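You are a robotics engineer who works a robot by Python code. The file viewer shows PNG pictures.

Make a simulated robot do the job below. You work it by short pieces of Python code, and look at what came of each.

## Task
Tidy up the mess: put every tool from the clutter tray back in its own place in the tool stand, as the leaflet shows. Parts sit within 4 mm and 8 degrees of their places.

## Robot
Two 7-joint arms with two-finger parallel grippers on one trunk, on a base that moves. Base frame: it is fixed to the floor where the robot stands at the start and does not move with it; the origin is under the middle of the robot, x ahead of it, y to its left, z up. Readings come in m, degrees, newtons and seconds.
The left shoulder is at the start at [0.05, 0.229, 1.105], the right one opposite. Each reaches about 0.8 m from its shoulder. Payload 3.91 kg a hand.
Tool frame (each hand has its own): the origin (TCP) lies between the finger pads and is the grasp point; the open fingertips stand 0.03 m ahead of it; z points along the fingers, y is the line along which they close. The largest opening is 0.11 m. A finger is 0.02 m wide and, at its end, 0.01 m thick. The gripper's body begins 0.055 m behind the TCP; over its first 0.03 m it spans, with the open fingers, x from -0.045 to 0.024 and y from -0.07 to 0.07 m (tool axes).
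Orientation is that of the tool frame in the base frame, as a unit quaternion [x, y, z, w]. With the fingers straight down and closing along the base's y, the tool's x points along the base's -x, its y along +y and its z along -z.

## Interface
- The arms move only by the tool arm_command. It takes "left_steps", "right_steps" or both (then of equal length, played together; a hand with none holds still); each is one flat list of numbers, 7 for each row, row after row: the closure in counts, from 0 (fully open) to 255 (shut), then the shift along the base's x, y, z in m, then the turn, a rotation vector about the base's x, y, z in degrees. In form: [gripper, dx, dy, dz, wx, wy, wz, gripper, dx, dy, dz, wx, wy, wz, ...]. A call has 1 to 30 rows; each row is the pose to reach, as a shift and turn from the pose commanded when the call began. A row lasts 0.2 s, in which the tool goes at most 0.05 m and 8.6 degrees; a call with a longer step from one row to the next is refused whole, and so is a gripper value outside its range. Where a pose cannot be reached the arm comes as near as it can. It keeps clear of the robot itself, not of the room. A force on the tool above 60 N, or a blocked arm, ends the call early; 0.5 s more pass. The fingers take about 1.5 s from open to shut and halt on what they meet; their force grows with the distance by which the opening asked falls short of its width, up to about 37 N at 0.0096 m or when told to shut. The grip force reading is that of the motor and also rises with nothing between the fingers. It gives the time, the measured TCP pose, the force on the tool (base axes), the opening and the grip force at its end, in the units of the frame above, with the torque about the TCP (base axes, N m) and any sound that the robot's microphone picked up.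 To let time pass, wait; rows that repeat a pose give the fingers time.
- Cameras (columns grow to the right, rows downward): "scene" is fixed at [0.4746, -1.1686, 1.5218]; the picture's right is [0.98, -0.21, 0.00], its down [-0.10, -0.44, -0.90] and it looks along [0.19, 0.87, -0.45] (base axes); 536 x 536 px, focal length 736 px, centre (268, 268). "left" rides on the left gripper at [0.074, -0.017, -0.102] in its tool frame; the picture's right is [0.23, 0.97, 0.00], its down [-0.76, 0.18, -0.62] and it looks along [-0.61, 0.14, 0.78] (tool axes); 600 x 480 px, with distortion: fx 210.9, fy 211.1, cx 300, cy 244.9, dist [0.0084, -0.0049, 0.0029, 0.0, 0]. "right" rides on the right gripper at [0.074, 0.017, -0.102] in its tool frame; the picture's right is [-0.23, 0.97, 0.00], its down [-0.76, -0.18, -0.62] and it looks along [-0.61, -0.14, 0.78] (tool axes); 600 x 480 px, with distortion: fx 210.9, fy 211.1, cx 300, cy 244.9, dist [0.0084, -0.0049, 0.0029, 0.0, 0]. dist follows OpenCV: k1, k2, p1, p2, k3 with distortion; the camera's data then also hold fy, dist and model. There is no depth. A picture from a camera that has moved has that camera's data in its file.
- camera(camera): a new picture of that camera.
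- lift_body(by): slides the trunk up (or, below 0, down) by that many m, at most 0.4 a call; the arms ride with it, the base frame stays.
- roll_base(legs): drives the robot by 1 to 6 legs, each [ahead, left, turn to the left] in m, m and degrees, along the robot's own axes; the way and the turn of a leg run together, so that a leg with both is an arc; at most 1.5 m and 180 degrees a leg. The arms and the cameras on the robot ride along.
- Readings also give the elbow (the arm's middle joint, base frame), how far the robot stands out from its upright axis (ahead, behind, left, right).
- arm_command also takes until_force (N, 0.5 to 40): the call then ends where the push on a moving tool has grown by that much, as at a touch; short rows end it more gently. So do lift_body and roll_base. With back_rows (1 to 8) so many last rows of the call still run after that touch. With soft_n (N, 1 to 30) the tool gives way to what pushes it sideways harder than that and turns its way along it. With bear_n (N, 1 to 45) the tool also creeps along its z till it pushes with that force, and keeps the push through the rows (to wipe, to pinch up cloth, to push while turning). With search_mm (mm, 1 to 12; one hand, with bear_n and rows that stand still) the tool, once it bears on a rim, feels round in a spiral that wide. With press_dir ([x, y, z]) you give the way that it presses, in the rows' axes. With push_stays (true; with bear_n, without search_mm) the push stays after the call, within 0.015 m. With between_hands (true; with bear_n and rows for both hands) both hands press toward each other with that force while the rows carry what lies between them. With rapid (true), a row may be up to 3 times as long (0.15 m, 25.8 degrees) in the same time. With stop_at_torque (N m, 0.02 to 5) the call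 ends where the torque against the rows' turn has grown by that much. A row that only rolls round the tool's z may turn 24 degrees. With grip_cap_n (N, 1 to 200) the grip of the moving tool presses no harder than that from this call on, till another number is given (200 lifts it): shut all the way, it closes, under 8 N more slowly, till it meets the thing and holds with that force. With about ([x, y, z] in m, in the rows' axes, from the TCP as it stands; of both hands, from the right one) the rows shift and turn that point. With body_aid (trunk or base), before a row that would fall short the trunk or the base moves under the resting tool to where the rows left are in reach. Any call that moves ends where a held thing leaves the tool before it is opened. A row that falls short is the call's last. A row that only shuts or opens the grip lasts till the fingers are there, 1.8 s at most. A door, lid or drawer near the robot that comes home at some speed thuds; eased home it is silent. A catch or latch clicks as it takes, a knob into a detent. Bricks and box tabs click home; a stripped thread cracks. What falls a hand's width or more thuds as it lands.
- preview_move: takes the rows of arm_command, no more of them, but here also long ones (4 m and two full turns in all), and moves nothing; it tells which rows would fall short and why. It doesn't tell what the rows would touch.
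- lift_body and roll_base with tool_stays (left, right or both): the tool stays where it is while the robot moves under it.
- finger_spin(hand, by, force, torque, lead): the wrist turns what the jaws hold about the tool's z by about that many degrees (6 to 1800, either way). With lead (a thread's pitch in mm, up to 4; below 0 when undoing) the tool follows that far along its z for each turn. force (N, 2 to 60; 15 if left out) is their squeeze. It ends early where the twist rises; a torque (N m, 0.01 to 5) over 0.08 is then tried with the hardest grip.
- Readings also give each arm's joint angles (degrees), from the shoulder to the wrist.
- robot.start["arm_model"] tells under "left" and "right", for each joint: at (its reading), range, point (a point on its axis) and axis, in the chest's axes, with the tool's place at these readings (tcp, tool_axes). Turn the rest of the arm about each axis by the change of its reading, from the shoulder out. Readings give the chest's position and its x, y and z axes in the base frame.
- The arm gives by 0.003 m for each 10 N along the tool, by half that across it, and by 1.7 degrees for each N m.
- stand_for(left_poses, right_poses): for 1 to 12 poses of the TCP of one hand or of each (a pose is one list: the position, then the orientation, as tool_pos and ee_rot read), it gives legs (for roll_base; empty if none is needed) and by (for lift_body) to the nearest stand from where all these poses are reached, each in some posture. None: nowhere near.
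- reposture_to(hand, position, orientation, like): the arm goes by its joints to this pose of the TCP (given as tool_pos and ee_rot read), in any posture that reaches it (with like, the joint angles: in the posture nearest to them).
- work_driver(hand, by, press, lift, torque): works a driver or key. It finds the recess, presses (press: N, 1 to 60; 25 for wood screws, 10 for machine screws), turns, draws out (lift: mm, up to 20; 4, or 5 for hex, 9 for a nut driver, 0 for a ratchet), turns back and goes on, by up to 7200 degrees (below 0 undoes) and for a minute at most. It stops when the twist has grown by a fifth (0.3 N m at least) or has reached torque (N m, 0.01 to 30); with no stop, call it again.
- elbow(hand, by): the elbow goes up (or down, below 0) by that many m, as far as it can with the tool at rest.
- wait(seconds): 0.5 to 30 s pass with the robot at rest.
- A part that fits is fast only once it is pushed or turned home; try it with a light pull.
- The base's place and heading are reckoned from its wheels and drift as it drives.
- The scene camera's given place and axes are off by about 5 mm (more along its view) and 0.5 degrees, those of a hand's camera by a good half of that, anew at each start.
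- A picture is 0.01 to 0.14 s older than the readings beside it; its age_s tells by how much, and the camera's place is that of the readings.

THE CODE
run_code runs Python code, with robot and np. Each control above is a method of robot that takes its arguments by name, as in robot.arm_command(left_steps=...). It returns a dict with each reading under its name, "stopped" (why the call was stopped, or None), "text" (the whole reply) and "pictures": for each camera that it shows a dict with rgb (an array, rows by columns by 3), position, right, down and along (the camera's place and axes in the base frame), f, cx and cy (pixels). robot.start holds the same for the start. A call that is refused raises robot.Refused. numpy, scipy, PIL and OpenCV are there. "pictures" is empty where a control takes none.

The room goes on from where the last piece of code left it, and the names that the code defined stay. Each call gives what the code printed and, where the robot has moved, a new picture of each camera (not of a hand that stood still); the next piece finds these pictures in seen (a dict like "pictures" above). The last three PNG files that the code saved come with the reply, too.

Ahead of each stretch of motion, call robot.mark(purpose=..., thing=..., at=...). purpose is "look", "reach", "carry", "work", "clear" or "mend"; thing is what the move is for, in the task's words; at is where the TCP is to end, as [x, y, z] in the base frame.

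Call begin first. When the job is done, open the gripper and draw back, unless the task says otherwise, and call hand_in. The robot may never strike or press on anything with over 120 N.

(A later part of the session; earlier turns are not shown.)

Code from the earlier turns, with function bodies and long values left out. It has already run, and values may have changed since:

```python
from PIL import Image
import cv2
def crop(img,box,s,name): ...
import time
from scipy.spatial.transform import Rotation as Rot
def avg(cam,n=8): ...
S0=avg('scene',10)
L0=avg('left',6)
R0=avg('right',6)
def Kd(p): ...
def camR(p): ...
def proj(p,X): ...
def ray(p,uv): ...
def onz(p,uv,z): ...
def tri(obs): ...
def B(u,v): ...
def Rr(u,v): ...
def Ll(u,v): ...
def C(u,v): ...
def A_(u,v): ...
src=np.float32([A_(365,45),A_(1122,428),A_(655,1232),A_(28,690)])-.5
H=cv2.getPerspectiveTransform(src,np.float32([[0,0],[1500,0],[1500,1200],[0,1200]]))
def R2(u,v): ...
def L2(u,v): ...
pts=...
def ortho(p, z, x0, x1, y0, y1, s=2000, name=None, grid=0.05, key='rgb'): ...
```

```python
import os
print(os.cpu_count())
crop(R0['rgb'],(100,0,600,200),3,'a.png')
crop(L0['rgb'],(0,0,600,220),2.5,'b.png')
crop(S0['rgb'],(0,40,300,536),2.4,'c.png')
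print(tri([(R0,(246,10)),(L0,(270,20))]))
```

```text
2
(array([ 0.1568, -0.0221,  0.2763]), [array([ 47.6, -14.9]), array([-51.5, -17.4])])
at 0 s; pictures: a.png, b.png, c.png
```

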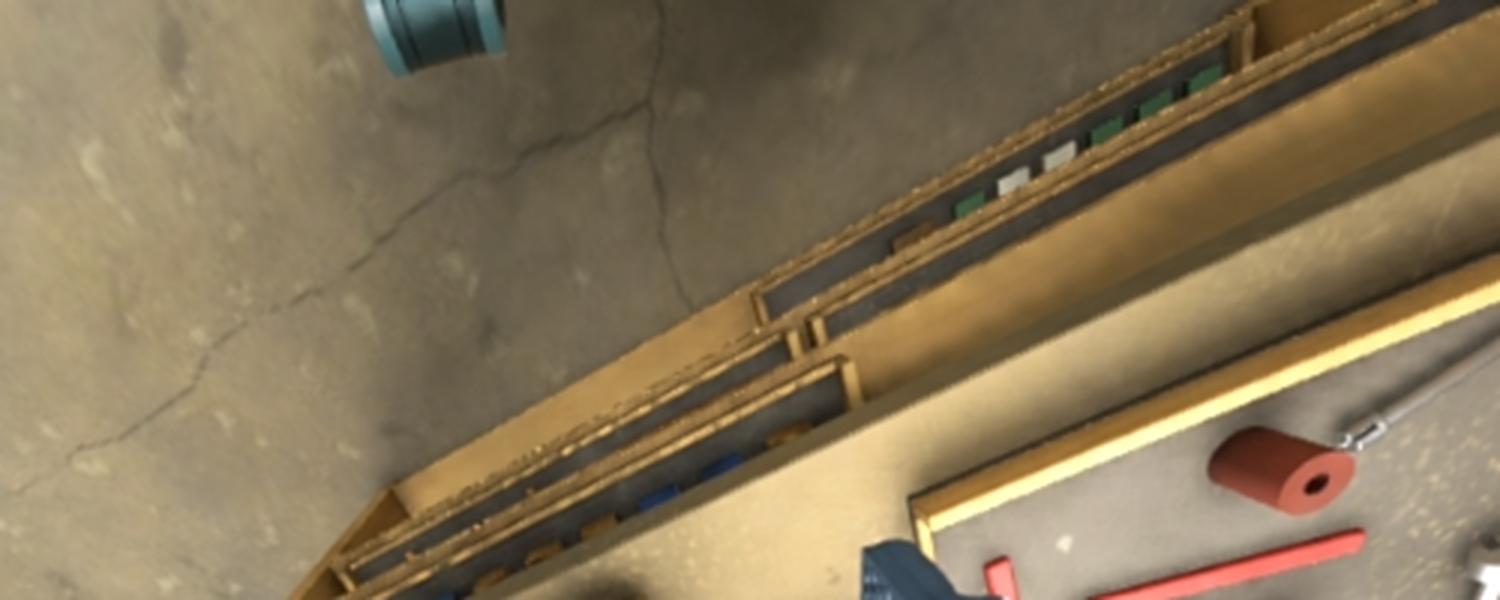

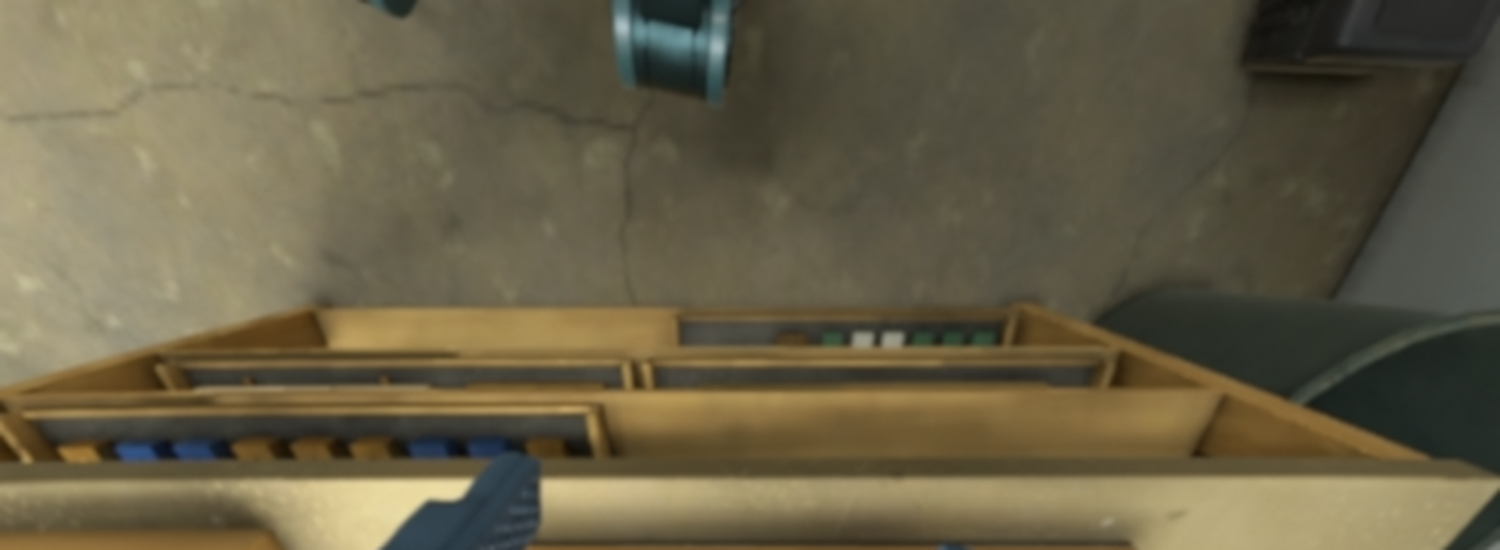

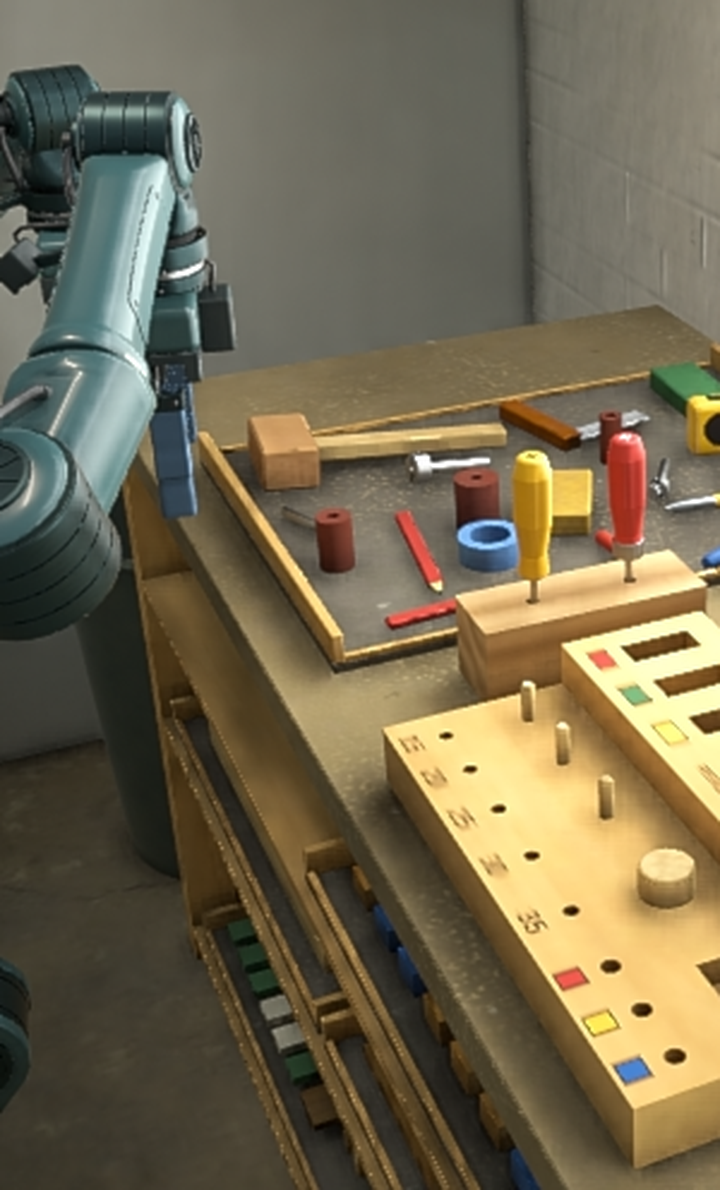

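```python
TH=np.radians(13.6); U=np.array([np.cos(TH),np.sin(TH),0]); V=np.array([-np.sin(TH),np.cos(TH),0]); Z=np.array([0,0,1.])
def uv_(X): return np.array([X@U,X@V,X[2]])
print('wheelR',tri([(R0,(100+400/3,76/3)),(L0,(400/2.5,15/2.5))]))
for z in (0,.07,.14):
    print(z,onz(R0,(100+400/3,76/3),z),onz(R0,(100+505/3,52/3),z),onz(L0,(625/2.5,88/2.5),z),onz(L0,(720/2.5,102/2.5),z))
X,e=tri([(R0,(317,33)),(L0,(253,52))]);print('crack',X,e)
X,e=tri([(R0,(100+392/3,487/3)),(L0,(312/2.5,305/2.5))]);print('leg',X,uv_(X),e)
X,e=tri([(R0,(100+843/3,358/3)),(L0,(598/2.5,408/2.5))]);print('tray sh',X,uv_(X),e)
X,e=tri([(R0,(100+752/3,290/3)),(L0,(678/2.5,316/2.5))]);print('tray sh low',X,uv_(X),e)
for p in [(0,478),(700,478),(1498,478)]: print(uv_(onz(L0,(p[0]/2.5,p[1]/2.5),.79)))
print(uv_(onz(R0,R2(52,405),.79)))
for p in [(1140,293),(1245,72),(1335,295),(1460,65)]: print(uv_(onz(L0,(p[0]/2.5,p[1]/2.5),0)))
for P in ([.91,.58,.81],[.97,.49,.81],[.5,.5,.81],[.8,-.35,1.0]):
    r=robot.stand_for(right_poses=[P+[0,1,0,0]]); print(r['text'])
    r=robot.stand_for(left_poses=[P+[0,1,0,0]]); print(r['text'])
```

```text
wheelR (array([ 0.178 , -0.2168,  0.2096]), [array([3.8, 6.1]), array([-3.5, -8.2])])
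0 [ 0.124  -0.2617  0.    ] [ 0.1344 -0.1226  0.    ] [0.1827 0.0136 0.    ] [0.1651 0.1579 0.    ]
0.07 [ 0.1367 -0.2488  0.07  ] [ 0.1466 -0.118   0.07  ] [0.1876 0.027  0.07  ] [0.1711 0.1623 0.07  ]
0.14 [ 0.1495 -0.2359  0.14  ] [ 0.1587 -0.1134  0.14  ] [0.1925 0.0403 0.14  ] [0.1771 0.1667 0.14  ]
crack [0.2293 0.044  0.0854] [array([0.2, 0.5]), array([-0.1, -0.6])]
leg [ 0.5732 -0.447   0.1232] [ 0.452  -0.5692  0.1232] [array([-0.4, -0.6]), array([0.4, 0.9])]
tray sh [0.4564 0.1215 0.6007] [0.4722 0.0108 0.6007] [array([0. , 0.1]), array([-0. , -0.1])]
tray sh low [0.4495 0.1451 0.1039] [0.471  0.0353 0.1039] [array([0.2, 0.6]), array([-0.1, -0.6])]
[ 0.4545 -0.3523  0.79  ]
[0.4607 0.1255 0.79  ]
[0.4618 0.6691 0.79  ]
[ 0.4568 -0.6311  0.79  ]
[0.4582 0.8776 0.    ]
[0.1656 0.9082 0.    ]
[0.4609 1.2396 0.    ]
[0.1485 1.2355 0.    ]
legs: None
by: None
legs: None
by: None
legs: None
by: None
legs: None
by: None
legs: [[0.075, 0.3, 0.0], [0.0, 0.0, 30.0]]
by: 0.0
legs: [[0.075, 0.0, 0.0]]
by: 0.0
legs: [[0.15, -0.15, 0.0], [0.0, 0.0, 30.0]]
by: 0.1
legs: [[0.225, -0.3, 0.0], [0.0, 0.0, -30.0]]
by: 0.0
at 0 s; pictures: scene
```

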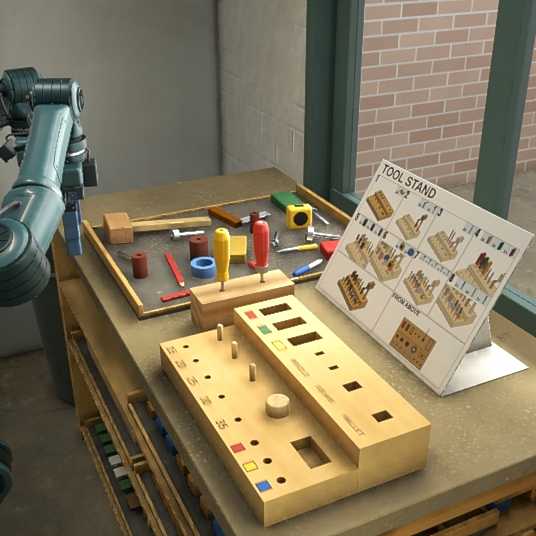

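```python
print(tri([(S0,(8,462)),(R0,(245,15))]))
def W(u,v,z): return u*U+v*V+z*Z
def ori(az,tilt,camup=True):
    """fingers point along azimuth az (deg, bench frame: 0=+u, 90=+v), tilt from straight down; camup: tool x on the upper/forward side"""
    a=np.radians(az); h=np.cos(a)*U+np.sin(a)*V; t=np.radians(tilt)
    z=np.sin(t)*h-np.cos(t)*Z; x=np.cos(t)*h+np.sin(t)*Z
    if not camup: x=-x
    return np.array([x,np.cross(z,x),z]).T
def pose(p,R): return list(map(float,p))+list(map(float,Rot.from_matrix(R).as_quat()))
t=time.time()
for (u,v,az,tl) in [(.8,.2,0,0),(.85,.2,0,0),(.9,.2,0,0),(.95,.2,0,0),(.9,.2,0,45),(.95,.2,0,45),(1.0,.2,0,45),(1.05,.2,0,45)]:
  for hand in ('left','right'):
    r=robot.stand_for(**{hand+'_poses':[pose(W(u,v,.815),ori(az,tl))]})
    L=r.get('legs')
    if L: 
        b=np.array([L[0][0],L[0][1],0]); print(u,v,az,tl,hand,L,r['by'],uv_(b)[:2])
    else: print(u,v,az,tl,hand,L)
print(time.time()-t)
```

```text
(array([ 0.2439, -0.1151,  0.6634]), [array([-3.5,  0.1]), array([1.6, 4.8])])
0.8 0.2 0 0 left [[0.15, 0.0, 0.0], [0.0, 0.0, -30.0]] 0.0 [ 0.1458 -0.0353]
0.8 0.2 0 0 right [[0.075, 0.225, 0.0], [0.0, 0.0, 60.0]] -0.1 [0.1258 0.2011]
0.85 0.2 0 0 left [[0.15, 0.0, 0.0], [0.0, 0.0, -30.0]] -0.1 [ 0.1458 -0.0353]
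0.85 0.2 0 0 right [[0.075, 0.225, 0.0], [0.0, 0.0, 90.0]] -0.1 [0.1258 0.2011]
0.9 0.2 0 0 left [[0.075, 0.3, 0.0], [0.0, 0.0, -60.0]] -0.1 [0.1434 0.274 ]
0.9 0.2 0 0 right [[0.075, 0.3, 0.0], [0.0, 0.0, 90.0]] -0.1 [0.1434 0.274 ]
0.95 0.2 0 0 left [[0.075, 0.3, 0.0], [0.0, 0.0, -60.0]] -0.1 [0.1434 0.274 ]
0.95 0.2 0 0 right [[0.075, 0.3, 0.0], [0.0, 0.0, 90.0]] -0.1 [0.1434 0.274 ]
0.9 0.2 0 45 left [[0.15, 0.0, 0.0], [0.0, 0.0, -15.0]] -0.1 [ 0.1458 -0.0353]
0.9 0.2 0 45 right [[0.075, 0.225, 0.0], [0.0, 0.0, 60.0]] 0.0 [0.1258 0.2011]
0.95 0.2 0 45 left [[0.15, 0.0, 0.0], [0.0, 0.0, -30.0]] -0.1 [ 0.1458 -0.0353]
0.95 0.2 0 45 right [[0.075, 0.3, 0.0], [0.0, 0.0, 60.0]] -0.1 [0.1434 0.274 ]
1.0 0.2 0 45 left [[0.075, 0.3, 0.0], [0.0, 0.0, -60.0]] -0.1 [0.1434 0.274 ]
1.0 0.2 0 45 right [[0.075, 0.3, 0.0], [0.0, 0.0, 90.0]] -0.1 [0.1434 0.274 ]
1.05 0.2 0 45 left [[0.075, 0.3, 0.0], [0.0, 0.0, -60.0]] -0.1 [0.1434 0.274 ]
1.05 0.2 0 45 right [[0.075, 0.3, 0.0], [0.0, 0.0, 90.0]] -0.1 [0.1434 0.274 ]
10.371922492980957
at 0 s; pictures: scene
```

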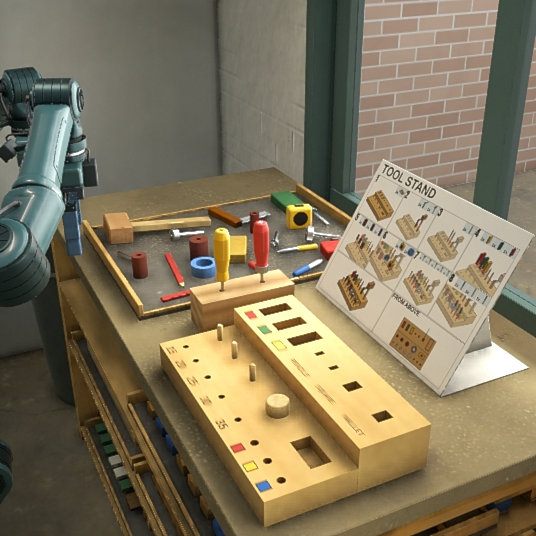

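```python
AM=robot.start['arm_model']
def rotm(a,deg): return Rot.from_rotvec(np.asarray(a,float)/np.linalg.norm(a)*np.radians(deg)).as_matrix()
def fk_model(hand,q):
    m=AM[hand]; R=np.eye(3); t=np.zeros(3); P=[];Ax=[]
    for i in range(7):
        a=np.array(m['axis'][i]);p=np.array(m['point'][i])
        P.append(R@p+t);Ax.append(R@a)
        Ri=rotm(a,q[i]-m['at'][i]); t=t+R@(p-Ri@p); R=R@Ri
    return np.array(P),np.array(Ax),R@np.array(m['tcp'])+t,R@np.array(m['tool_axes']).T
for h in ('left','right'):
    P,Ax,tcp,Rt=fk_model(h,np.zeros(7)); print(h);print(P);print(Ax);print(tcp);print(Rt)
import scipy; print(scipy.__version__)
```

```text
left
[[ 0.05    0.1646  0.    ]
 [ 0.05    0.229   0.    ]
 [ 0.0501  0.229  -0.093 ]
 [ 0.0701  0.229  -0.3101]
 [ 0.0501  0.229  -0.406 ]
 [ 0.0501  0.229  -0.6101]
 [ 0.05    0.229  -0.6651]]
[[ 0.     -1.      0.    ]
 [ 1.      0.      0.0001]
 [-0.0001 -0.      1.    ]
 [-0.0001 -1.     -0.0001]
 [ 0.     -0.0002  1.    ]
 [-0.0001 -1.     -0.0002]
 [ 0.     -0.0001  1.    ]]
[ 0.0499  0.2291 -0.8001]
[[-1.      0.0001 -0.    ]
 [ 0.0001  1.      0.0001]
 [ 0.      0.0001 -1.    ]]
right
[[ 0.05   -0.1646  0.    ]
 [ 0.05   -0.229   0.    ]
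 [ 0.05   -0.229  -0.093 ]
 [ 0.07   -0.229  -0.31  ]
 [ 0.05   -0.229  -0.4059]
 [ 0.0499 -0.2289 -0.61  ]
 [ 0.05   -0.2289 -0.665 ]]
[[ 0.     -1.      0.    ]
 [-1.      0.      0.    ]
 [-0.      0.0001 -1.    ]
 [-0.0001 -1.     -0.    ]
 [ 0.0001  0.0001 -1.    ]
 [-0.     -1.     -0.0002]
 [-0.      0.0001 -1.    ]]
[ 0.05   -0.2289 -0.8   ]
[[-1.      0.     -0.    ]
 [ 0.      1.      0.0001]
 [ 0.      0.0001 -1.    ]]
1.16.1
at 0 s; pictures: none, as the robot has not moved
```

```python
open('/workdir/runs/start0/kin.py','w').write('''
import numpy as np
from scipy.spatial.transform import Rotation as Rot
LO=np.array([-66,-23,-147,2,-164,-115,-172.]);HI=np.array([170,147,147,144,164,115,172.])
T0=np.diag([-1.,1,-1])
def Rx(a):
    a=np.radians(a);c,s=np.cos(a),np.sin(a);o=np.ones_like(c);z=np.zeros_like(c)
    return np.stack([o,z,z,z,c,-s,z,s,c],-1).reshape(np.shape(a)+(3,3))
def Ry(a):
    a=np.radians(a);c,s=np.cos(a),np.sin(a);o=np.ones_like(c);z=np.zeros_like(c)
    return np.stack([c,z,s,z,o,z,-s,z,c],-1).reshape(np.shape(a)+(3,3))
def Rz(a):
    a=np.radians(a);c,s=np.cos(a),np.sin(a);o=np.ones_like(c);z=np.zeros_like(c)
    return np.stack([c,-s,z,s,c,z,z,z,o],-1).reshape(np.shape(a)+(3,3))
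E0=np.array([.02,0,-.31]);F0=np.array([-.02,0,-.30])
def sg(hand): return 1. if hand=='left' else -1.
def fk(hand,q):
    q=np.asarray(q,float);s=sg(hand);S=np.array([.05,.229*s,0])
    R3=Ry(-q[...,0])@Rx(s*q[...,1])@Rz(s*q[...,2]);E=S+R3@E0
    R4=R3@Ry(-q[...,3]);Wr=E+R4@F0
    R7=R4@Rz(s*q[...,4])@Ry(-q[...,5])@Rz(s*q[...,6])@T0
    return Wr+R7[...,:,2]*.19,R7,E,Wr
_q4=np.linspace(8,150,600);_d=np.linalg.norm(E0+Ry(-_q4)@F0,axis=1)
PSI=np.arange(-180,180,4.)
def wrap(a): return (a+180)%360-180
def ik(hand,p,R,psi=PSI):
    """chest frame. returns q (n,7), margin (n,), elbow"""
    s=sg(hand);S=np.array([.05,.229*s,0]);w=p-R[:,2]*.19-S;d=np.linalg.norm(w)
    if d>_d[0] or d<_d[-1]: return np.zeros((0,7)),np.zeros(0),np.zeros((0,3))
    q4=np.interp(-d,-_d,_q4);w0=(E0+Ry(np.array(-q4))@F0)/d;n=w/d
    e0=E0-w0*(E0@w0);e0/=np.linalg.norm(e0);A=np.array([w0,e0,np.cross(w0,e0)]).T
    dn=np.array([0,0,-1.]);dn=dn-n*(dn@n);dn/=np.linalg.norm(dn)+1e-12;sd=np.cross(n,dn)*s
    e=np.cos(np.radians(psi))[:,None]*dn+np.sin(np.radians(psi))[:,None]*sd
    Bm=np.stack([np.broadcast_to(n,e.shape),e,np.cross(n,e)],-1);R3=Bm@A.T
    b=np.degrees(np.arcsin(np.clip(-R3[:,1,2],-1,1)));a=np.degrees(np.arctan2(R3[:,0,2],R3[:,2,2]));c=np.degrees(np.arctan2(R3[:,1,0],R3[:,1,1]))
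    M=np.swapaxes(R3@Ry(np.array(-q4)),1,2)@R@T0
    b2=np.degrees(np.arccos(np.clip(M[:,2,2],-1,1)));a2=np.degrees(np.arctan2(M[:,1,2],M[:,0,2]));c2=np.degrees(np.arctan2(M[:,2,1],-M[:,2,0]))
    out=[]
    for (aa,bb,cc) in ((a,b,c),(a+180,180-b,c+180)):
        for (a3,b3,c3) in ((a2,b2,c2),(a2+180,-b2,c2+180)):
            out.append(wrap(np.stack([-aa,s*bb,s*cc,np.full_like(aa,q4),s*a3,-b3,s*c3],-1)))
    q=np.concatenate(out);E=np.tile(S+R3@E0,(4,1))
    m=np.minimum(q-LO,HI-q).min(1);ok=m>0
    return q[ok],m[ok],E[ok]
''')
import sys; sys.path.insert(0,'/workdir/runs/start0')
from kin import *
for h in ('left','right'):
    q=np.array(robot.start[h+'_joint angles']);p,R,E,Wr=fk(h,q);print(p,E)
    qs,m,Es=ik(h,p,R);i=np.argmin(np.abs(qs-q).sum(1));print(qs[i],len(qs),np.abs(fk(h,qs)[0]-p).max(),np.abs(fk(h,qs)[1]-R).max())
def draw(p,box,s,name,pts=(),lines=(),gamma=1,src=None):
    im=Image.fromarray(p['rgb'] if src is None else src).crop(box); im=np.array(im.resize((int(im.width*s),int(im.height*s)),Image.BICUBIC))
    if gamma!=1: im=(255*(im/255.)**gamma).astype(np.uint8)
    o=np.array(box[:2])
    for L in lines:
        col=(0,255,255)
        if isinstance(L,tuple): L,col=L
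        q=proj(p,np.array(L))
        if q.min()<-9e3: continue
        q=((q-o)*s-.5)*16; cv2.polylines(im,[q.astype(np.int32)],False,col,1,cv2.LINE_AA,4)
    for X in pts:
        q=((proj(p,np.array(X))-o)*s-.5)
        if q.min()<-9e3: continue
        cv2.drawMarker(im,(int(round(q[0])),int(round(q[1]))),(0,255,0),cv2.MARKER_CROSS,9,1)
    if name: Image.fromarray(im).save(name)
    return im
Rr0=Rot.from_quat(robot.start['right_ee_rot']).as_matrix();pr0=np.array(robot.start['right_tool_pos'])
Rl0=Rot.from_quat(robot.start['left_ee_rot']).as_matrix();pl0=np.array(robot.start['left_tool_pos'])
def boxl(lo,hi,R=np.eye(3),t=np.zeros(3)):
    c=np.array([[x,y,z] for x in (lo[0],hi[0]) for y in (lo[1],hi[1]) for z in (lo[2],hi[2])])@R.T+t
    return [c[[0,1,3,2,0,4,5,1]],c[[5,7,3]],c[[7,6,2]],c[[6,4]]]
Ls=boxl((-.045,-.07,-.085),(.024,.07,-.055),Rr0,pr0)+boxl((-.01,-.065,-.05),(.01,-.055,.03),Rr0,pr0)+boxl((-.01,.055,-.05),(.01,.065,.03),Rr0,pr0)
draw(S0,(0,55,130,275),5.5,'a.png',pts=[pr0,pr0-Rr0[:,2]*.19,L0['position'],R0['position'],pl0-Rl0[:,2]*.19],lines=Ls,gamma=.7);
```

```text
[ 0.3353  0.247  -0.0811] [ 0.2115  0.4942 -0.0092]
[  85.9103   62.5901  -61.5088  127.4     -75.7131  110.7313 -112.9202] 52 1.8029813081410495e-07 7.066538478220797e-07
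[ 0.4113 -0.0632 -0.0376] [ 0.3441 -0.3262  0.0233]
[  94.174    22.1262  -66.8165   99.2     -81.588   113.6785 -100.4014] 46 2.9404857344872415e-07 5.893377916163511e-07
at 0 s; pictures: a.png
```

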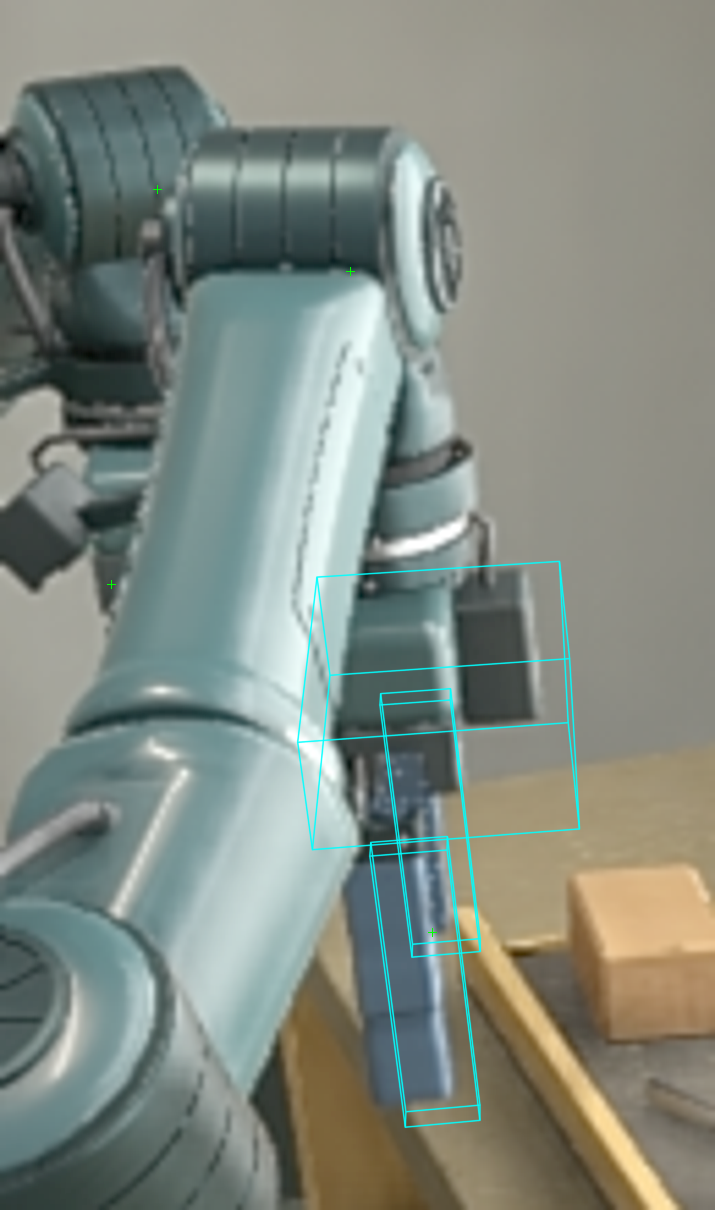

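```python
crop(S0['rgb'],(195,180,345,290),9,'a.png')
crop(R0['rgb'],(500,220,600,330),10,'b.png')
```

```text
at 0 s; pictures: a.png, b.png
```

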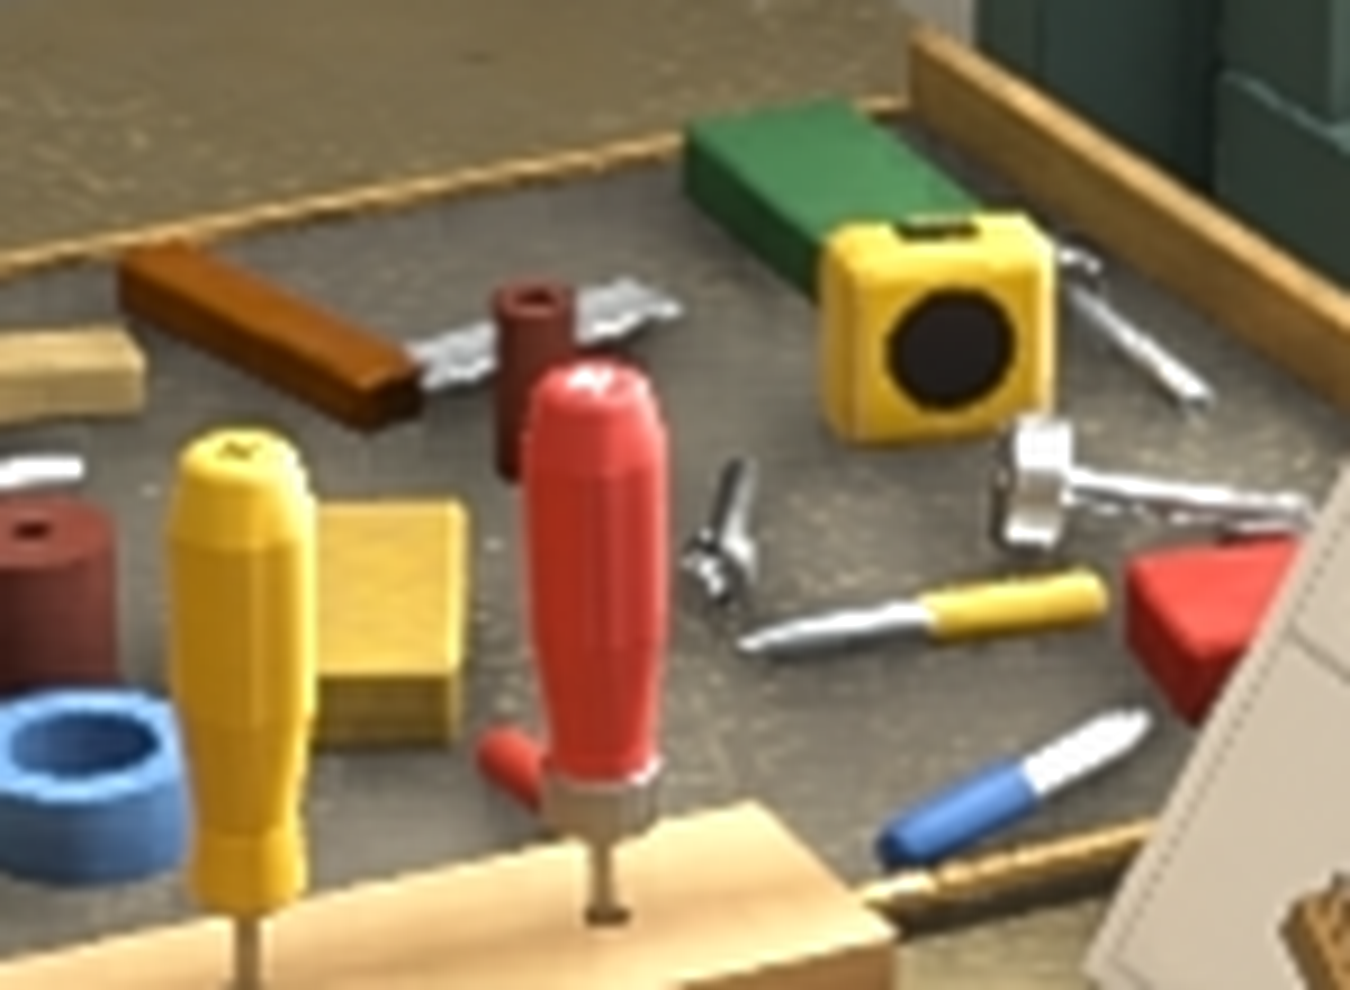

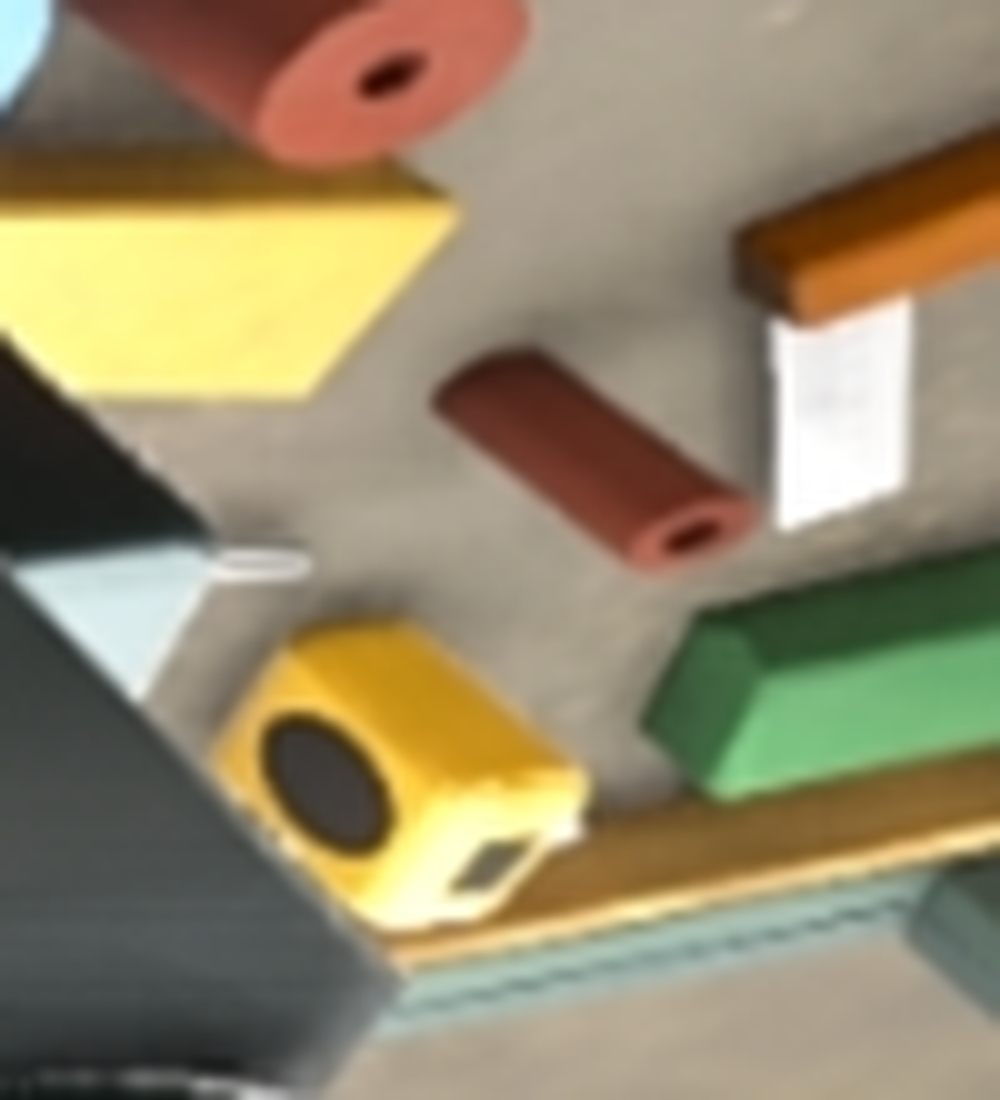

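```python
def S9(u,v): return (195+u/9,180+v/9)
def R9(u,v): return (500+u/10,220+v/10)
def sh(n,X): print(n,uv_(X))
for n,o in dict(sq_top=[(S0,S9(365,385)),(R0,R9(790,275))],blade=[(S0,S9(682,308)),(R0,R9(778,533))],ycorner=[(S0,S9(465,500)),(R0,R9(310,398))],tm=[(S0,S9(948,350)),(R0,R9(327,783))],btn=[(S0,S9(935,228)),(R0,R9(492,866))],mallet=[(S0,B(168,218)),(L0,Ll(1292,316))]).items():
    X,e=tri(o);print(n,uv_(X),e)
zf=.798
for n,p,z in [('green1',S9(688,122),.82),('green2',S9(845,95),.82),('greenb',S9(686,190),zf),('red1',S9(1128,562),.82),('red2',S9(1200,665),.82),('red2b',S9(1190,725),zf),('red3',S9(1300,540),.82),
 ('y1',S9(465,500),.82),('y2',S9(455,672),.82),('y2b',S9(455,742),zf),('sq1',S9(120,255),.815),('sq2',S9(180,237),.815),('sq3',S9(365,385),.815),('sq4',S9(420,365),.815),('sq3b',S9(365,432),zf),
 ('b35h',S9(1035,485),.815),('b35e',S9(1310,512),.802),('b20h',S9(1075,255),.808),('b20e',S9(1205,400),.802),('b25h',S9(718,570),.81),('b25e',S9(738,465),.802),
 ('b30h',B(520,322),.813),('b30e',B(670,310),.802),('b15e',B(240,412),.802),('pyt',S9(738,648),.803),('pye',S9(1105,590),.803),('pbt',S9(1150,715),.803),('pbe',S9(885,852),.803),('pre',S9(490,745),.803),
 ('mh_end',B(700,245),.828),('mh_st',B(310,280),.828),('tm1',S9(845,445),zf),('tm2',S9(1050,425),zf),('trayfar',S9(912,115),zf),('trayfartop',S9(925,30),.825),('penA',B(490,418),.805),('penB',B(460,640),.805)]:
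    sh(n,onz(S0,p,z))
for n,p,z in [('g',R9(765,675),.82),('g',R9(720,800),.82),('gb',R9(700,610),zf),('gb',R9(640,720),zf),('y',R9(462,205),.82),('y',R9(310,398),.82),('y',Rr(588,757),.82)]: sh(n,onz(R0,p,z))
sh('b15h',onz(L0,Ll(690,297),.805));sh('b15e',onz(L0,Ll(888,242),.802))
for n,p,z in [('slotR',C(501,163),.867),('slotG',C(559,214),.867),('slotY',C(621,276),.867),('p1',C(678,333),.867),('p2',C(734,390),.867),('sq',C(810,465),.867),('ma',C(930,584),.867),('tm',C(643,728),.829),('h15',C(144,306),.829),('h35',C(352,597),.829),('pr',C(418,690),.829),('pb',C(525,840),.829),('peg1',C(280,278),.829),('peg3',C(411,440),.829),('big',C(512,565),.829),('sdy',B(760,603),.856),('sdr',B(962,560),.856)]: sh(n,onz(S0,p,z))
```

```text
sq_top [0.8443 0.2857 0.8165] [array([ 0., -0.]), array([-0., -0.])]
blade [0.9541 0.3129 0.8098] [array([ 0. , -0.2]), array([-0.2, -0.1])]
ycorner [0.8316 0.1915 0.8225] [array([ 0. , -0.1]), array([-0.1, -0.1])]
tm [0.9837 0.2102 0.8295] [array([-0. ,  0.1]), array([0.1, 0.1])]
btn [0.9869 0.2251 0.858 ] [array([-0.1,  0.4]), array([0.5, 0.4])]
mallet [0.5487 0.3975 0.8519] [array([-0.2,  0.2]), array([0.1, 0.4])]
green1 [1.0085 0.42   0.82  ]
green2 [1.0612 0.4198 0.82  ]
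greenb [1.0084 0.4209 0.798 ]
red1 [0.9698 0.0865 0.82  ]
red2 [0.9554 0.0252 0.82  ]
red2b [0.9596 0.0358 0.798 ]
red3 [1.0163 0.0791 0.82  ]
y1 [0.8336 0.1962 0.82  ]
y2 [0.7881 0.1022 0.82  ]
y2b [0.7902 0.1075 0.798 ]
sq1 [0.821  0.4068 0.815 ]
sq2 [0.8417 0.4122 0.815 ]
sq3 [0.8457 0.2889 0.815 ]
sq4 [0.865  0.2952 0.815 ]
sq3b [0.8482 0.2955 0.798 ]
b35h [0.9776 0.1495 0.815 ]
b35e [1.0494 0.1275 0.802 ]
b20h [1.0753 0.3025 0.808 ]
b20e [1.0626 0.2057 0.802 ]
b25h [0.8832 0.1476 0.81  ]
b25e [0.9263 0.2221 0.802 ]
b30h [0.6874 0.2924 0.813 ]
b30e [0.7657 0.2981 0.802 ]
b15e [0.5457 0.2757 0.802 ]
pyt [0.8733 0.1163 0.803 ]
pye [0.9747 0.1062 0.803 ]
pbt [0.9481 0.0363 0.803 ]
pbe [ 0.8537 -0.0015  0.803 ]
pre [0.7931 0.0928 0.803 ]
mh_end [0.787  0.3096 0.828 ]
mh_st [0.6032 0.3508 0.828 ]
tm1 [0.9629 0.2297 0.798 ]
tm2 [1.0201 0.2172 0.798 ]
trayfar [1.0991 0.4474 0.798 ]
trayfartop [1.1032 0.4476 0.825 ]
penA [0.6447 0.2134 0.805 ]
penB [0.565  0.0191 0.805 ]
g [0.9997 0.3125 0.82  ]
g [1.0578 0.3155 0.82  ]
gb [1.0026 0.3173 0.798 ]
gb [1.0504 0.3138 0.798 ]
y [0.7849 0.2142 0.82  ]
y [0.8358 0.1941 0.82  ]
y [0.7429 0.1237 0.82  ]
b15h [0.5777 0.1946 0.805 ]
b15e [0.5531 0.27   0.802 ]
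slotR [ 0.699  -0.2242  0.867 ]
slotG [ 0.7018 -0.275   0.867 ]
slotY [ 0.7018 -0.3312  0.867 ]
p1 [ 0.7018 -0.3794  0.867 ]
p2 [ 0.7015 -0.4246  0.867 ]
sq [ 0.7018 -0.4803  0.867 ]
ma [ 0.7021 -0.5603  0.867 ]
tm [ 0.5958 -0.5441  0.829 ]
h15 [ 0.5335 -0.2088  0.829 ]
h35 [ 0.5334 -0.4324  0.829 ]
pr [ 0.5333 -0.491   0.829 ]
pb [ 0.5332 -0.5758  0.829 ]
peg1 [ 0.5955 -0.2135  0.829 ]
peg3 [ 0.5957 -0.3505  0.829 ]
big [ 0.5959 -0.4413  0.829 ]
sdy [ 0.6506 -0.0932  0.856 ]
sdr [ 0.7354 -0.0949  0.856 ]
at 0 s; pictures: none, as the robot has not moved
```

```python
for (u,v,az,tl) in [(.97,.1,0,0),(.99,.1,0,0),(1.01,.1,0,0),(1.03,.1,0,0),(1.05,.1,0,0),(1.08,.1,0,0),(.99,-.2,0,0),(1.01,-.2,0,0),(1.03,-.2,0,0),(1.1,.1,0,45),(1.13,.1,0,45),(1.16,.1,0,45)]:
  for hand in ('left','right'):
    r=robot.stand_for(**{hand+'_poses':[pose(W(u,v,.85),ori(az,tl))]})
    L=r.get('legs')
    if L: 
        b=np.array([L[0][0],L[0][1],0]); print(u,v,az,tl,hand,L,r['by'],uv_(b)[:2])
    else: print(u,v,az,tl,hand,L)
```

```text
0.97 0.1 0 0 left None
0.97 0.1 0 0 right None
0.99 0.1 0 0 left None
0.99 0.1 0 0 right None
1.01 0.1 0 0 left None
1.01 0.1 0 0 right None
1.03 0.1 0 0 left None
1.03 0.1 0 0 right None
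1.05 0.1 0 0 left None
1.05 0.1 0 0 right None
1.08 0.1 0 0 left None
1.08 0.1 0 0 right None
0.99 -0.2 0 0 left [[1.05, -0.75, 0.0], [0.0, 0.0, 15.0]] 0.0 [ 0.8442 -0.9759]
0.99 -0.2 0 0 right None
1.01 -0.2 0 0 left [[1.05, -0.75, 0.0]] 0.0 [ 0.8442 -0.9759]
1.01 -0.2 0 0 right None
1.03 -0.2 0 0 left [[1.05, -0.75, 0.0]] 0.0 [ 0.8442 -0.9759]
1.03 -0.2 0 0 right None
1.1 0.1 0 45 left None
1.1 0.1 0 45 right None
1.13 0.1 0 45 left None
1.13 0.1 0 45 right None
1.16 0.1 0 45 left None
1.16 0.1 0 45 right None
at 0 s; pictures: scene
```

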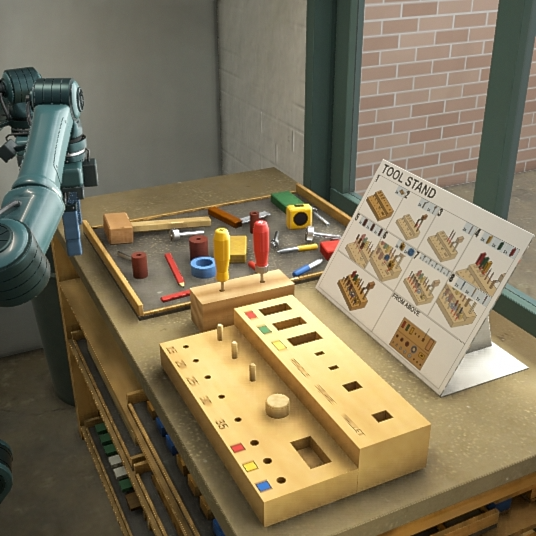

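```python
RB=np.array([U,V,Z]).T   # bench axes in base frame
def orib(az,tilt,camup=True): return RB.T@ori(az,tilt,camup)
def azof(a,b): return np.degrees(np.arctan2(b[1]-a[1],b[0]-a[0]))
T={}
def rod(name,g,daz,slot,zp,azs,opts):
    L=[]
    for d in np.atleast_1d(daz):
      for side,th in opts:
        L.append(((np.array([g[0],g[1],.825]),orib(d,th,side)),[(np.array([slot[0],slot[1],zp]),orib(a,90-th,not side)) for a in azs],(d,side,th)))
    T[name]=L
P1=[(True,45)];P2=[(False,20),(False,5)];P3=[(True,20)]
rod('square',(.85,.31),101,(.70,-.48),.95,[-90],P1+P2)
rod('mallet',(.63,.345),-13,(.70,-.56),1.0,[-90,90],P1+P2+P3)
rod('penA_tipdown',(.64,.17),-97,(.70,-.425),.95,[-90],P1+P2)
rod('penA_tipup',(.63,.1),83,(.70,-.425),.95,[-90],P1+P2)
rod('penB_tipdown',(.61,.02),0,(.70,-.38),.95,[-90],P1+P2)
rod('penB_tipup',(.68,.02),180,(.70,-.38),.95,[-90],P1+P2)
rod('yellow',(.79,.16),[65,-115],(.70,-.33),.93,[-90],P1)
rod('green',(1.03,.367),[65,-65,55,-55],(.70,-.275),.93,[-90],P1)
rod('red',(1.0,.055),[-9],(.70,-.224),.93,[-90],P1)
fr=[-90,-60,-30,0,30]
rod('b35',(1.0,.14),-17,(.533,-.43),.87,fr,P1+P2+P3)
rod('b30',(.71,.294),4,(.533,-.37),.87,fr,P1+P2+P3)
rod('b25',(.895,.17),60,(.533,-.31),.87,fr,P1+P2+P3)
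rod('b20',(1.07,.28),[-60,-50],(.533,-.26),.87,fr,P1)
rod('b15',(.57,.215),110,(.533,-.21),.87,fr,P1+P2+P3)
rod('pblue',(.875,.007),22,(.533,-.576),.885,fr[1:],P1+P2+P3)
rod('pyellow',(.95,.11),174,(.533,-.533),.885,fr[1:],P2+[(True,0)])
rod('pred',(.793,.07),-90,(.533,-.49),.885,fr[1:],P1+P2+P3)
def up(name,g,slot,opts,azs):
    T[name]=[((np.array([g[0],g[1],.84]),orib(a,t,c)),[(np.array([slot[0],slot[1],.87]),orib(b,t,c)) for b in azs],(a,c,t)) for a,t,c in opts]
o=[(a,t,True) for a in (-90,-45,0,45,90) for t in (0,30)]
up('dbig',(.704,.169),(.596,-.35),o,[-90,-45,0]);up('dmid',(.56,.146),(.596,-.28),o,[-90,-45,0]);up('dsm',(.879,.25),(.596,-.214),o,[-90,-45,0])
up('roll',(.69,.095),(.596,-.44),o,[-90,-45,0]);up('tape',(.99,.225),(.596,-.544),[(-12,t,True) for t in (0,20,40)],[-90,90])
def segd(a,b,c,d_,n=7):
    # min distance between segments a-b (arrays n,3) and c-d (single), by sampling
    t=np.linspace(0,1,n)[None,:,None];P=a[:,None]*(1-t)+b[:,None]*t
    e=d_-c;s=np.clip(((P-c)@e)/(e@e),0,1);return np.linalg.norm(P-c-s[...,None]*e,axis=-1).min(1),P
def feas(hand,base,p,R,full=False):
    bu,bv,h,zc=base;Rb=Rz(np.array(float(h)));o=np.array([bu,bv,zc])
    pc=Rb.T@(p-o);Rc=Rb.T@R;q,m,E=ik(hand,pc,Rc)
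    if len(q)==0: return (-1,None) if full else -1
    Wc=pc-Rc[:,2]*.19;Wn=np.broadcast_to(Wc,E.shape)
    ds,P=segd(E,Wn,np.array([0,0,-.5]),np.array([0,0,.25]))
    Pw=P@Rb.T+o
    dsd=np.min([segd(Pw[:,0],Pw[:,-1],np.array([uu,-.094,.8]),np.array([uu,-.094,.97]))[0] for uu in (.65,.735)],0)-.015-.05
    ztab=np.where(Pw[...,0]>.40,Pw[...,2]-.05-.855,1).min(1)
    sc=np.minimum.reduce([m,(ds-.19)*500,dsd*500,ztab*500,np.full_like(m,30)])
    i=np.argmax(sc)
    return (sc[i],q[i]) if full else sc[i]
def evalb(hand,base):
    out={}
    for n,L in T.items():
        best=(-1,None)
        for pk,pls,info in L:
            a=feas(hand,base,*pk)
            if a<=best[0]: continue
            b=max(feas(hand,base,*pl) for pl in pls)
            if min(a,b)>best[0]: best=(min(a,b),info)
            if best[0]>=15: break
        out[n]=best
    return out
t=time.time();res=[]
for hand,s in (('left',-1),('right',1)):
  for h in (45,60,77):
    for vs in (-.1,0,.1,.2,.3):
      for zc in (1.02,1.12):
        so=Rz(np.array(float(s*h)))@np.array([.05,-s*.229,0])
        base=(.14,vs-so[1],s*h,zc);o=evalb(hand,base)
        res.append((hand,vs,base,o))
        print(hand,h,vs,zc,[n for n,b in o.items() if b[0]<4])
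print(time.time()-t)
```

```text
left 45 -0.1 1.02 ['green', 'b20', 'b15', 'pyellow', 'tape']
left 45 -0.1 1.12 ['square', 'green', 'b35', 'b20', 'pyellow', 'tape']
left 45 0 1.02 ['green', 'b20', 'pyellow']
left 45 0 1.12 ['green', 'b20', 'pyellow']
left 45 0.1 1.02 ['penB_tipdown', 'green', 'b20', 'pyellow']
left 45 0.1 1.12 ['green', 'b20', 'pyellow']
left 45 0.2 1.02 ['square', 'mallet', 'green', 'b20', 'pblue', 'pyellow', 'tape']
left 45 0.2 1.12 ['square', 'mallet', 'green', 'b20', 'pblue', 'pyellow', 'tape']
left 45 0.3 1.02 ['square', 'mallet', 'penA_tipdown', 'penA_tipup', 'penB_tipdown', 'penB_tipup', 'yellow', 'green', 'b35', 'b20', 'pblue', 'pyellow', 'pred', 'dbig', 'roll', 'tape']
left 45 0.3 1.12 ['square', 'mallet', 'penA_tipdown', 'penA_tipup', 'penB_tipdown', 'penB_tipup', 'yellow', 'green', 'b35', 'b20', 'pblue', 'pyellow', 'pred', 'dbig', 'roll', 'tape']
left 60 -0.1 1.02 ['green', 'b20', 'b15', 'pyellow', 'dsm', 'tape']
left 60 -0.1 1.12 ['green', 'b20', 'pyellow', 'tape']
left 60 0 1.02 ['penB_tipdown', 'green', 'b20']
left 60 0 1.12 ['green', 'b20']
left 60 0.1 1.02 ['penB_tipdown', 'green', 'b20', 'dmid']
left 60 0.1 1.12 ['green', 'b20']
left 60 0.2 1.02 ['mallet', 'b20', 'pblue', 'pyellow', 'tape']
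left 60 0.2 1.12 ['square', 'mallet', 'green', 'b20', 'pblue', 'pyellow', 'tape']
left 60 0.3 1.02 ['square', 'mallet', 'penA_tipdown', 'penA_tipup', 'penB_tipdown', 'penB_tipup', 'b20', 'pblue', 'pyellow', 'pred', 'roll', 'tape']
left 60 0.3 1.12 ['square', 'mallet', 'penA_tipdown', 'penA_tipup', 'penB_tipdown', 'penB_tipup', 'green', 'b20', 'pblue', 'pyellow', 'pred', 'roll', 'tape']
left 77 -0.1 1.02 ['green', 'b20', 'b15', 'pyellow', 'dsm']
left 77 -0.1 1.12 ['green', 'b20', 'pyellow', 'dsm', 'tape']
left 77 0 1.02 ['penB_tipdown', 'green', 'b20']
left 77 0 1.12 ['penB_tipdown', 'green', 'b20']
left 77 0.1 1.02 ['penB_tipdown', 'b20', 'dmid']
left 77 0.1 1.12 ['green', 'b20']
left 77 0.2 1.02 ['mallet', 'b20', 'pblue', 'pyellow', 'dmid', 'tape']
left 77 0.2 1.12 ['mallet', 'b20', 'pblue', 'pyellow', 'tape']
left 77 0.3 1.02 ['square', 'mallet', 'penA_tipdown', 'penA_tipup', 'penB_tipdown', 'penB_tipup', 'b20', 'pblue', 'pyellow', 'pred', 'roll', 'tape']
left 77 0.3 1.12 ['square', 'mallet', 'penA_tipdown', 'penA_tipup', 'b20', 'pblue', 'pyellow', 'pred', 'roll', 'tape']
right 45 -0.1 1.02 ['green', 'b20', 'b15', 'pyellow', 'tape']
right 45 -0.1 1.12 ['square', 'green', 'b35', 'b20', 'pyellow', 'tape']
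right 45 0 1.02 ['green', 'b20', 'pyellow']
right 45 0 1.12 ['green', 'b20', 'pyellow']
right 45 0.1 1.02 ['green', 'b20', 'pyellow']
right 45 0.1 1.12 ['green', 'b20', 'pyellow']
right 45 0.2 1.02 ['square', 'mallet', 'green', 'b20', 'pblue', 'pyellow', 'tape']
right 45 0.2 1.12 ['square', 'mallet', 'green', 'b20', 'pblue', 'pyellow', 'tape']
right 45 0.3 1.02 ['square', 'mallet', 'penA_tipdown', 'penA_tipup', 'penB_tipdown', 'penB_tipup', 'yellow', 'green', 'b35', 'b20', 'pblue', 'pyellow', 'pred', 'dbig', 'roll', 'tape']
right 45 0.3 1.12 ['square', 'mallet', 'penA_tipdown', 'penA_tipup', 'penB_tipdown', 'penB_tipup', 'yellow', 'green', 'b35', 'b20', 'pblue', 'pyellow', 'pred', 'dbig', 'roll', 'tape']
right 60 -0.1 1.02 ['green', 'b20', 'b15', 'pyellow', 'dsm', 'tape']
right 60 -0.1 1.12 ['green', 'b20', 'pyellow', 'tape']
right 60 0 1.02 ['penB_tipdown', 'green', 'b20']
right 60 0 1.12 ['green', 'b20']
right 60 0.1 1.02 ['penB_tipdown', 'green', 'b20', 'dmid']
right 60 0.1 1.12 ['green', 'b20']
right 60 0.2 1.02 ['mallet', 'b20', 'pblue', 'pyellow', 'tape']
right 60 0.2 1.12 ['square', 'mallet', 'green', 'b20', 'pblue', 'pyellow', 'tape']
right 60 0.3 1.02 ['square', 'mallet', 'penA_tipdown', 'penA_tipup', 'penB_tipdown', 'penB_tipup', 'b20', 'pblue', 'pyellow', 'pred', 'roll', 'tape']
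right 60 0.3 1.12 ['square', 'mallet', 'penA_tipdown', 'penA_tipup', 'penB_tipdown', 'penB_tipup', 'green', 'b20', 'pblue', 'pyellow', 'pred', 'roll', 'tape']
right 77 -0.1 1.02 ['green', 'b25', 'b20', 'b15', 'pyellow', 'dsm']
right 77 -0.1 1.12 ['green', 'b20', 'pyellow', 'dsm', 'tape']
right 77 0 1.02 ['penB_tipdown', 'green', 'b20', 'b15']
right 77 0 1.12 ['penB_tipdown', 'green', 'b20']
right 77 0.1 1.02 ['penB_tipdown', 'b20', 'dmid']
right 77 0.1 1.12 ['green', 'b20']
right 77 0.2 1.02 ['mallet', 'penA_tipup', 'b20', 'pblue', 'pyellow', 'dmid', 'tape']
right 77 0.2 1.12 ['mallet', 'b20', 'pblue', 'pyellow', 'tape']
right 77 0.3 1.02 ['square', 'mallet', 'penA_tipdown', 'penA_tipup', 'penB_tipdown', 'penB_tipup', 'b20', 'pblue', 'pyellow', 'pred', 'roll', 'tape']
right 77 0.3 1.12 ['square', 'mallet', 'penA_tipdown', 'penA_tipup', 'b20', 'pblue', 'pyellow', 'pred', 'roll', 'tape']
14.887435674667358
at 0 s; pictures: none, as the robot has not moved
```

```python
r=robot.preview_move(right_steps=[0,0.1,-0.1,0,0,0,20, 0,0.15,-0.3,-0.05,0,-20,0]);print(r)
r=robot.preview_move(right_steps=[0,0.5,-0.1,0,0,0,20]);print(r['text'])
```

```text
{'stopped': None, 'text': 'every row is in reach', 'every row is in reach': '', 'pictures': {}}
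right hand would fall short: row 1 (row 1: joint 7 at its end (1 is at the shoulder); short by 0.289 m and 11.0 degrees; no clear posture reaches the last pose from here; it does with the base 0.3 m ahead and 0.0 to the left and the trunk moved by 0.15; with body_aid the robot looks for a place from which the rows are in reach)
at 0 s; pictures: scene
```

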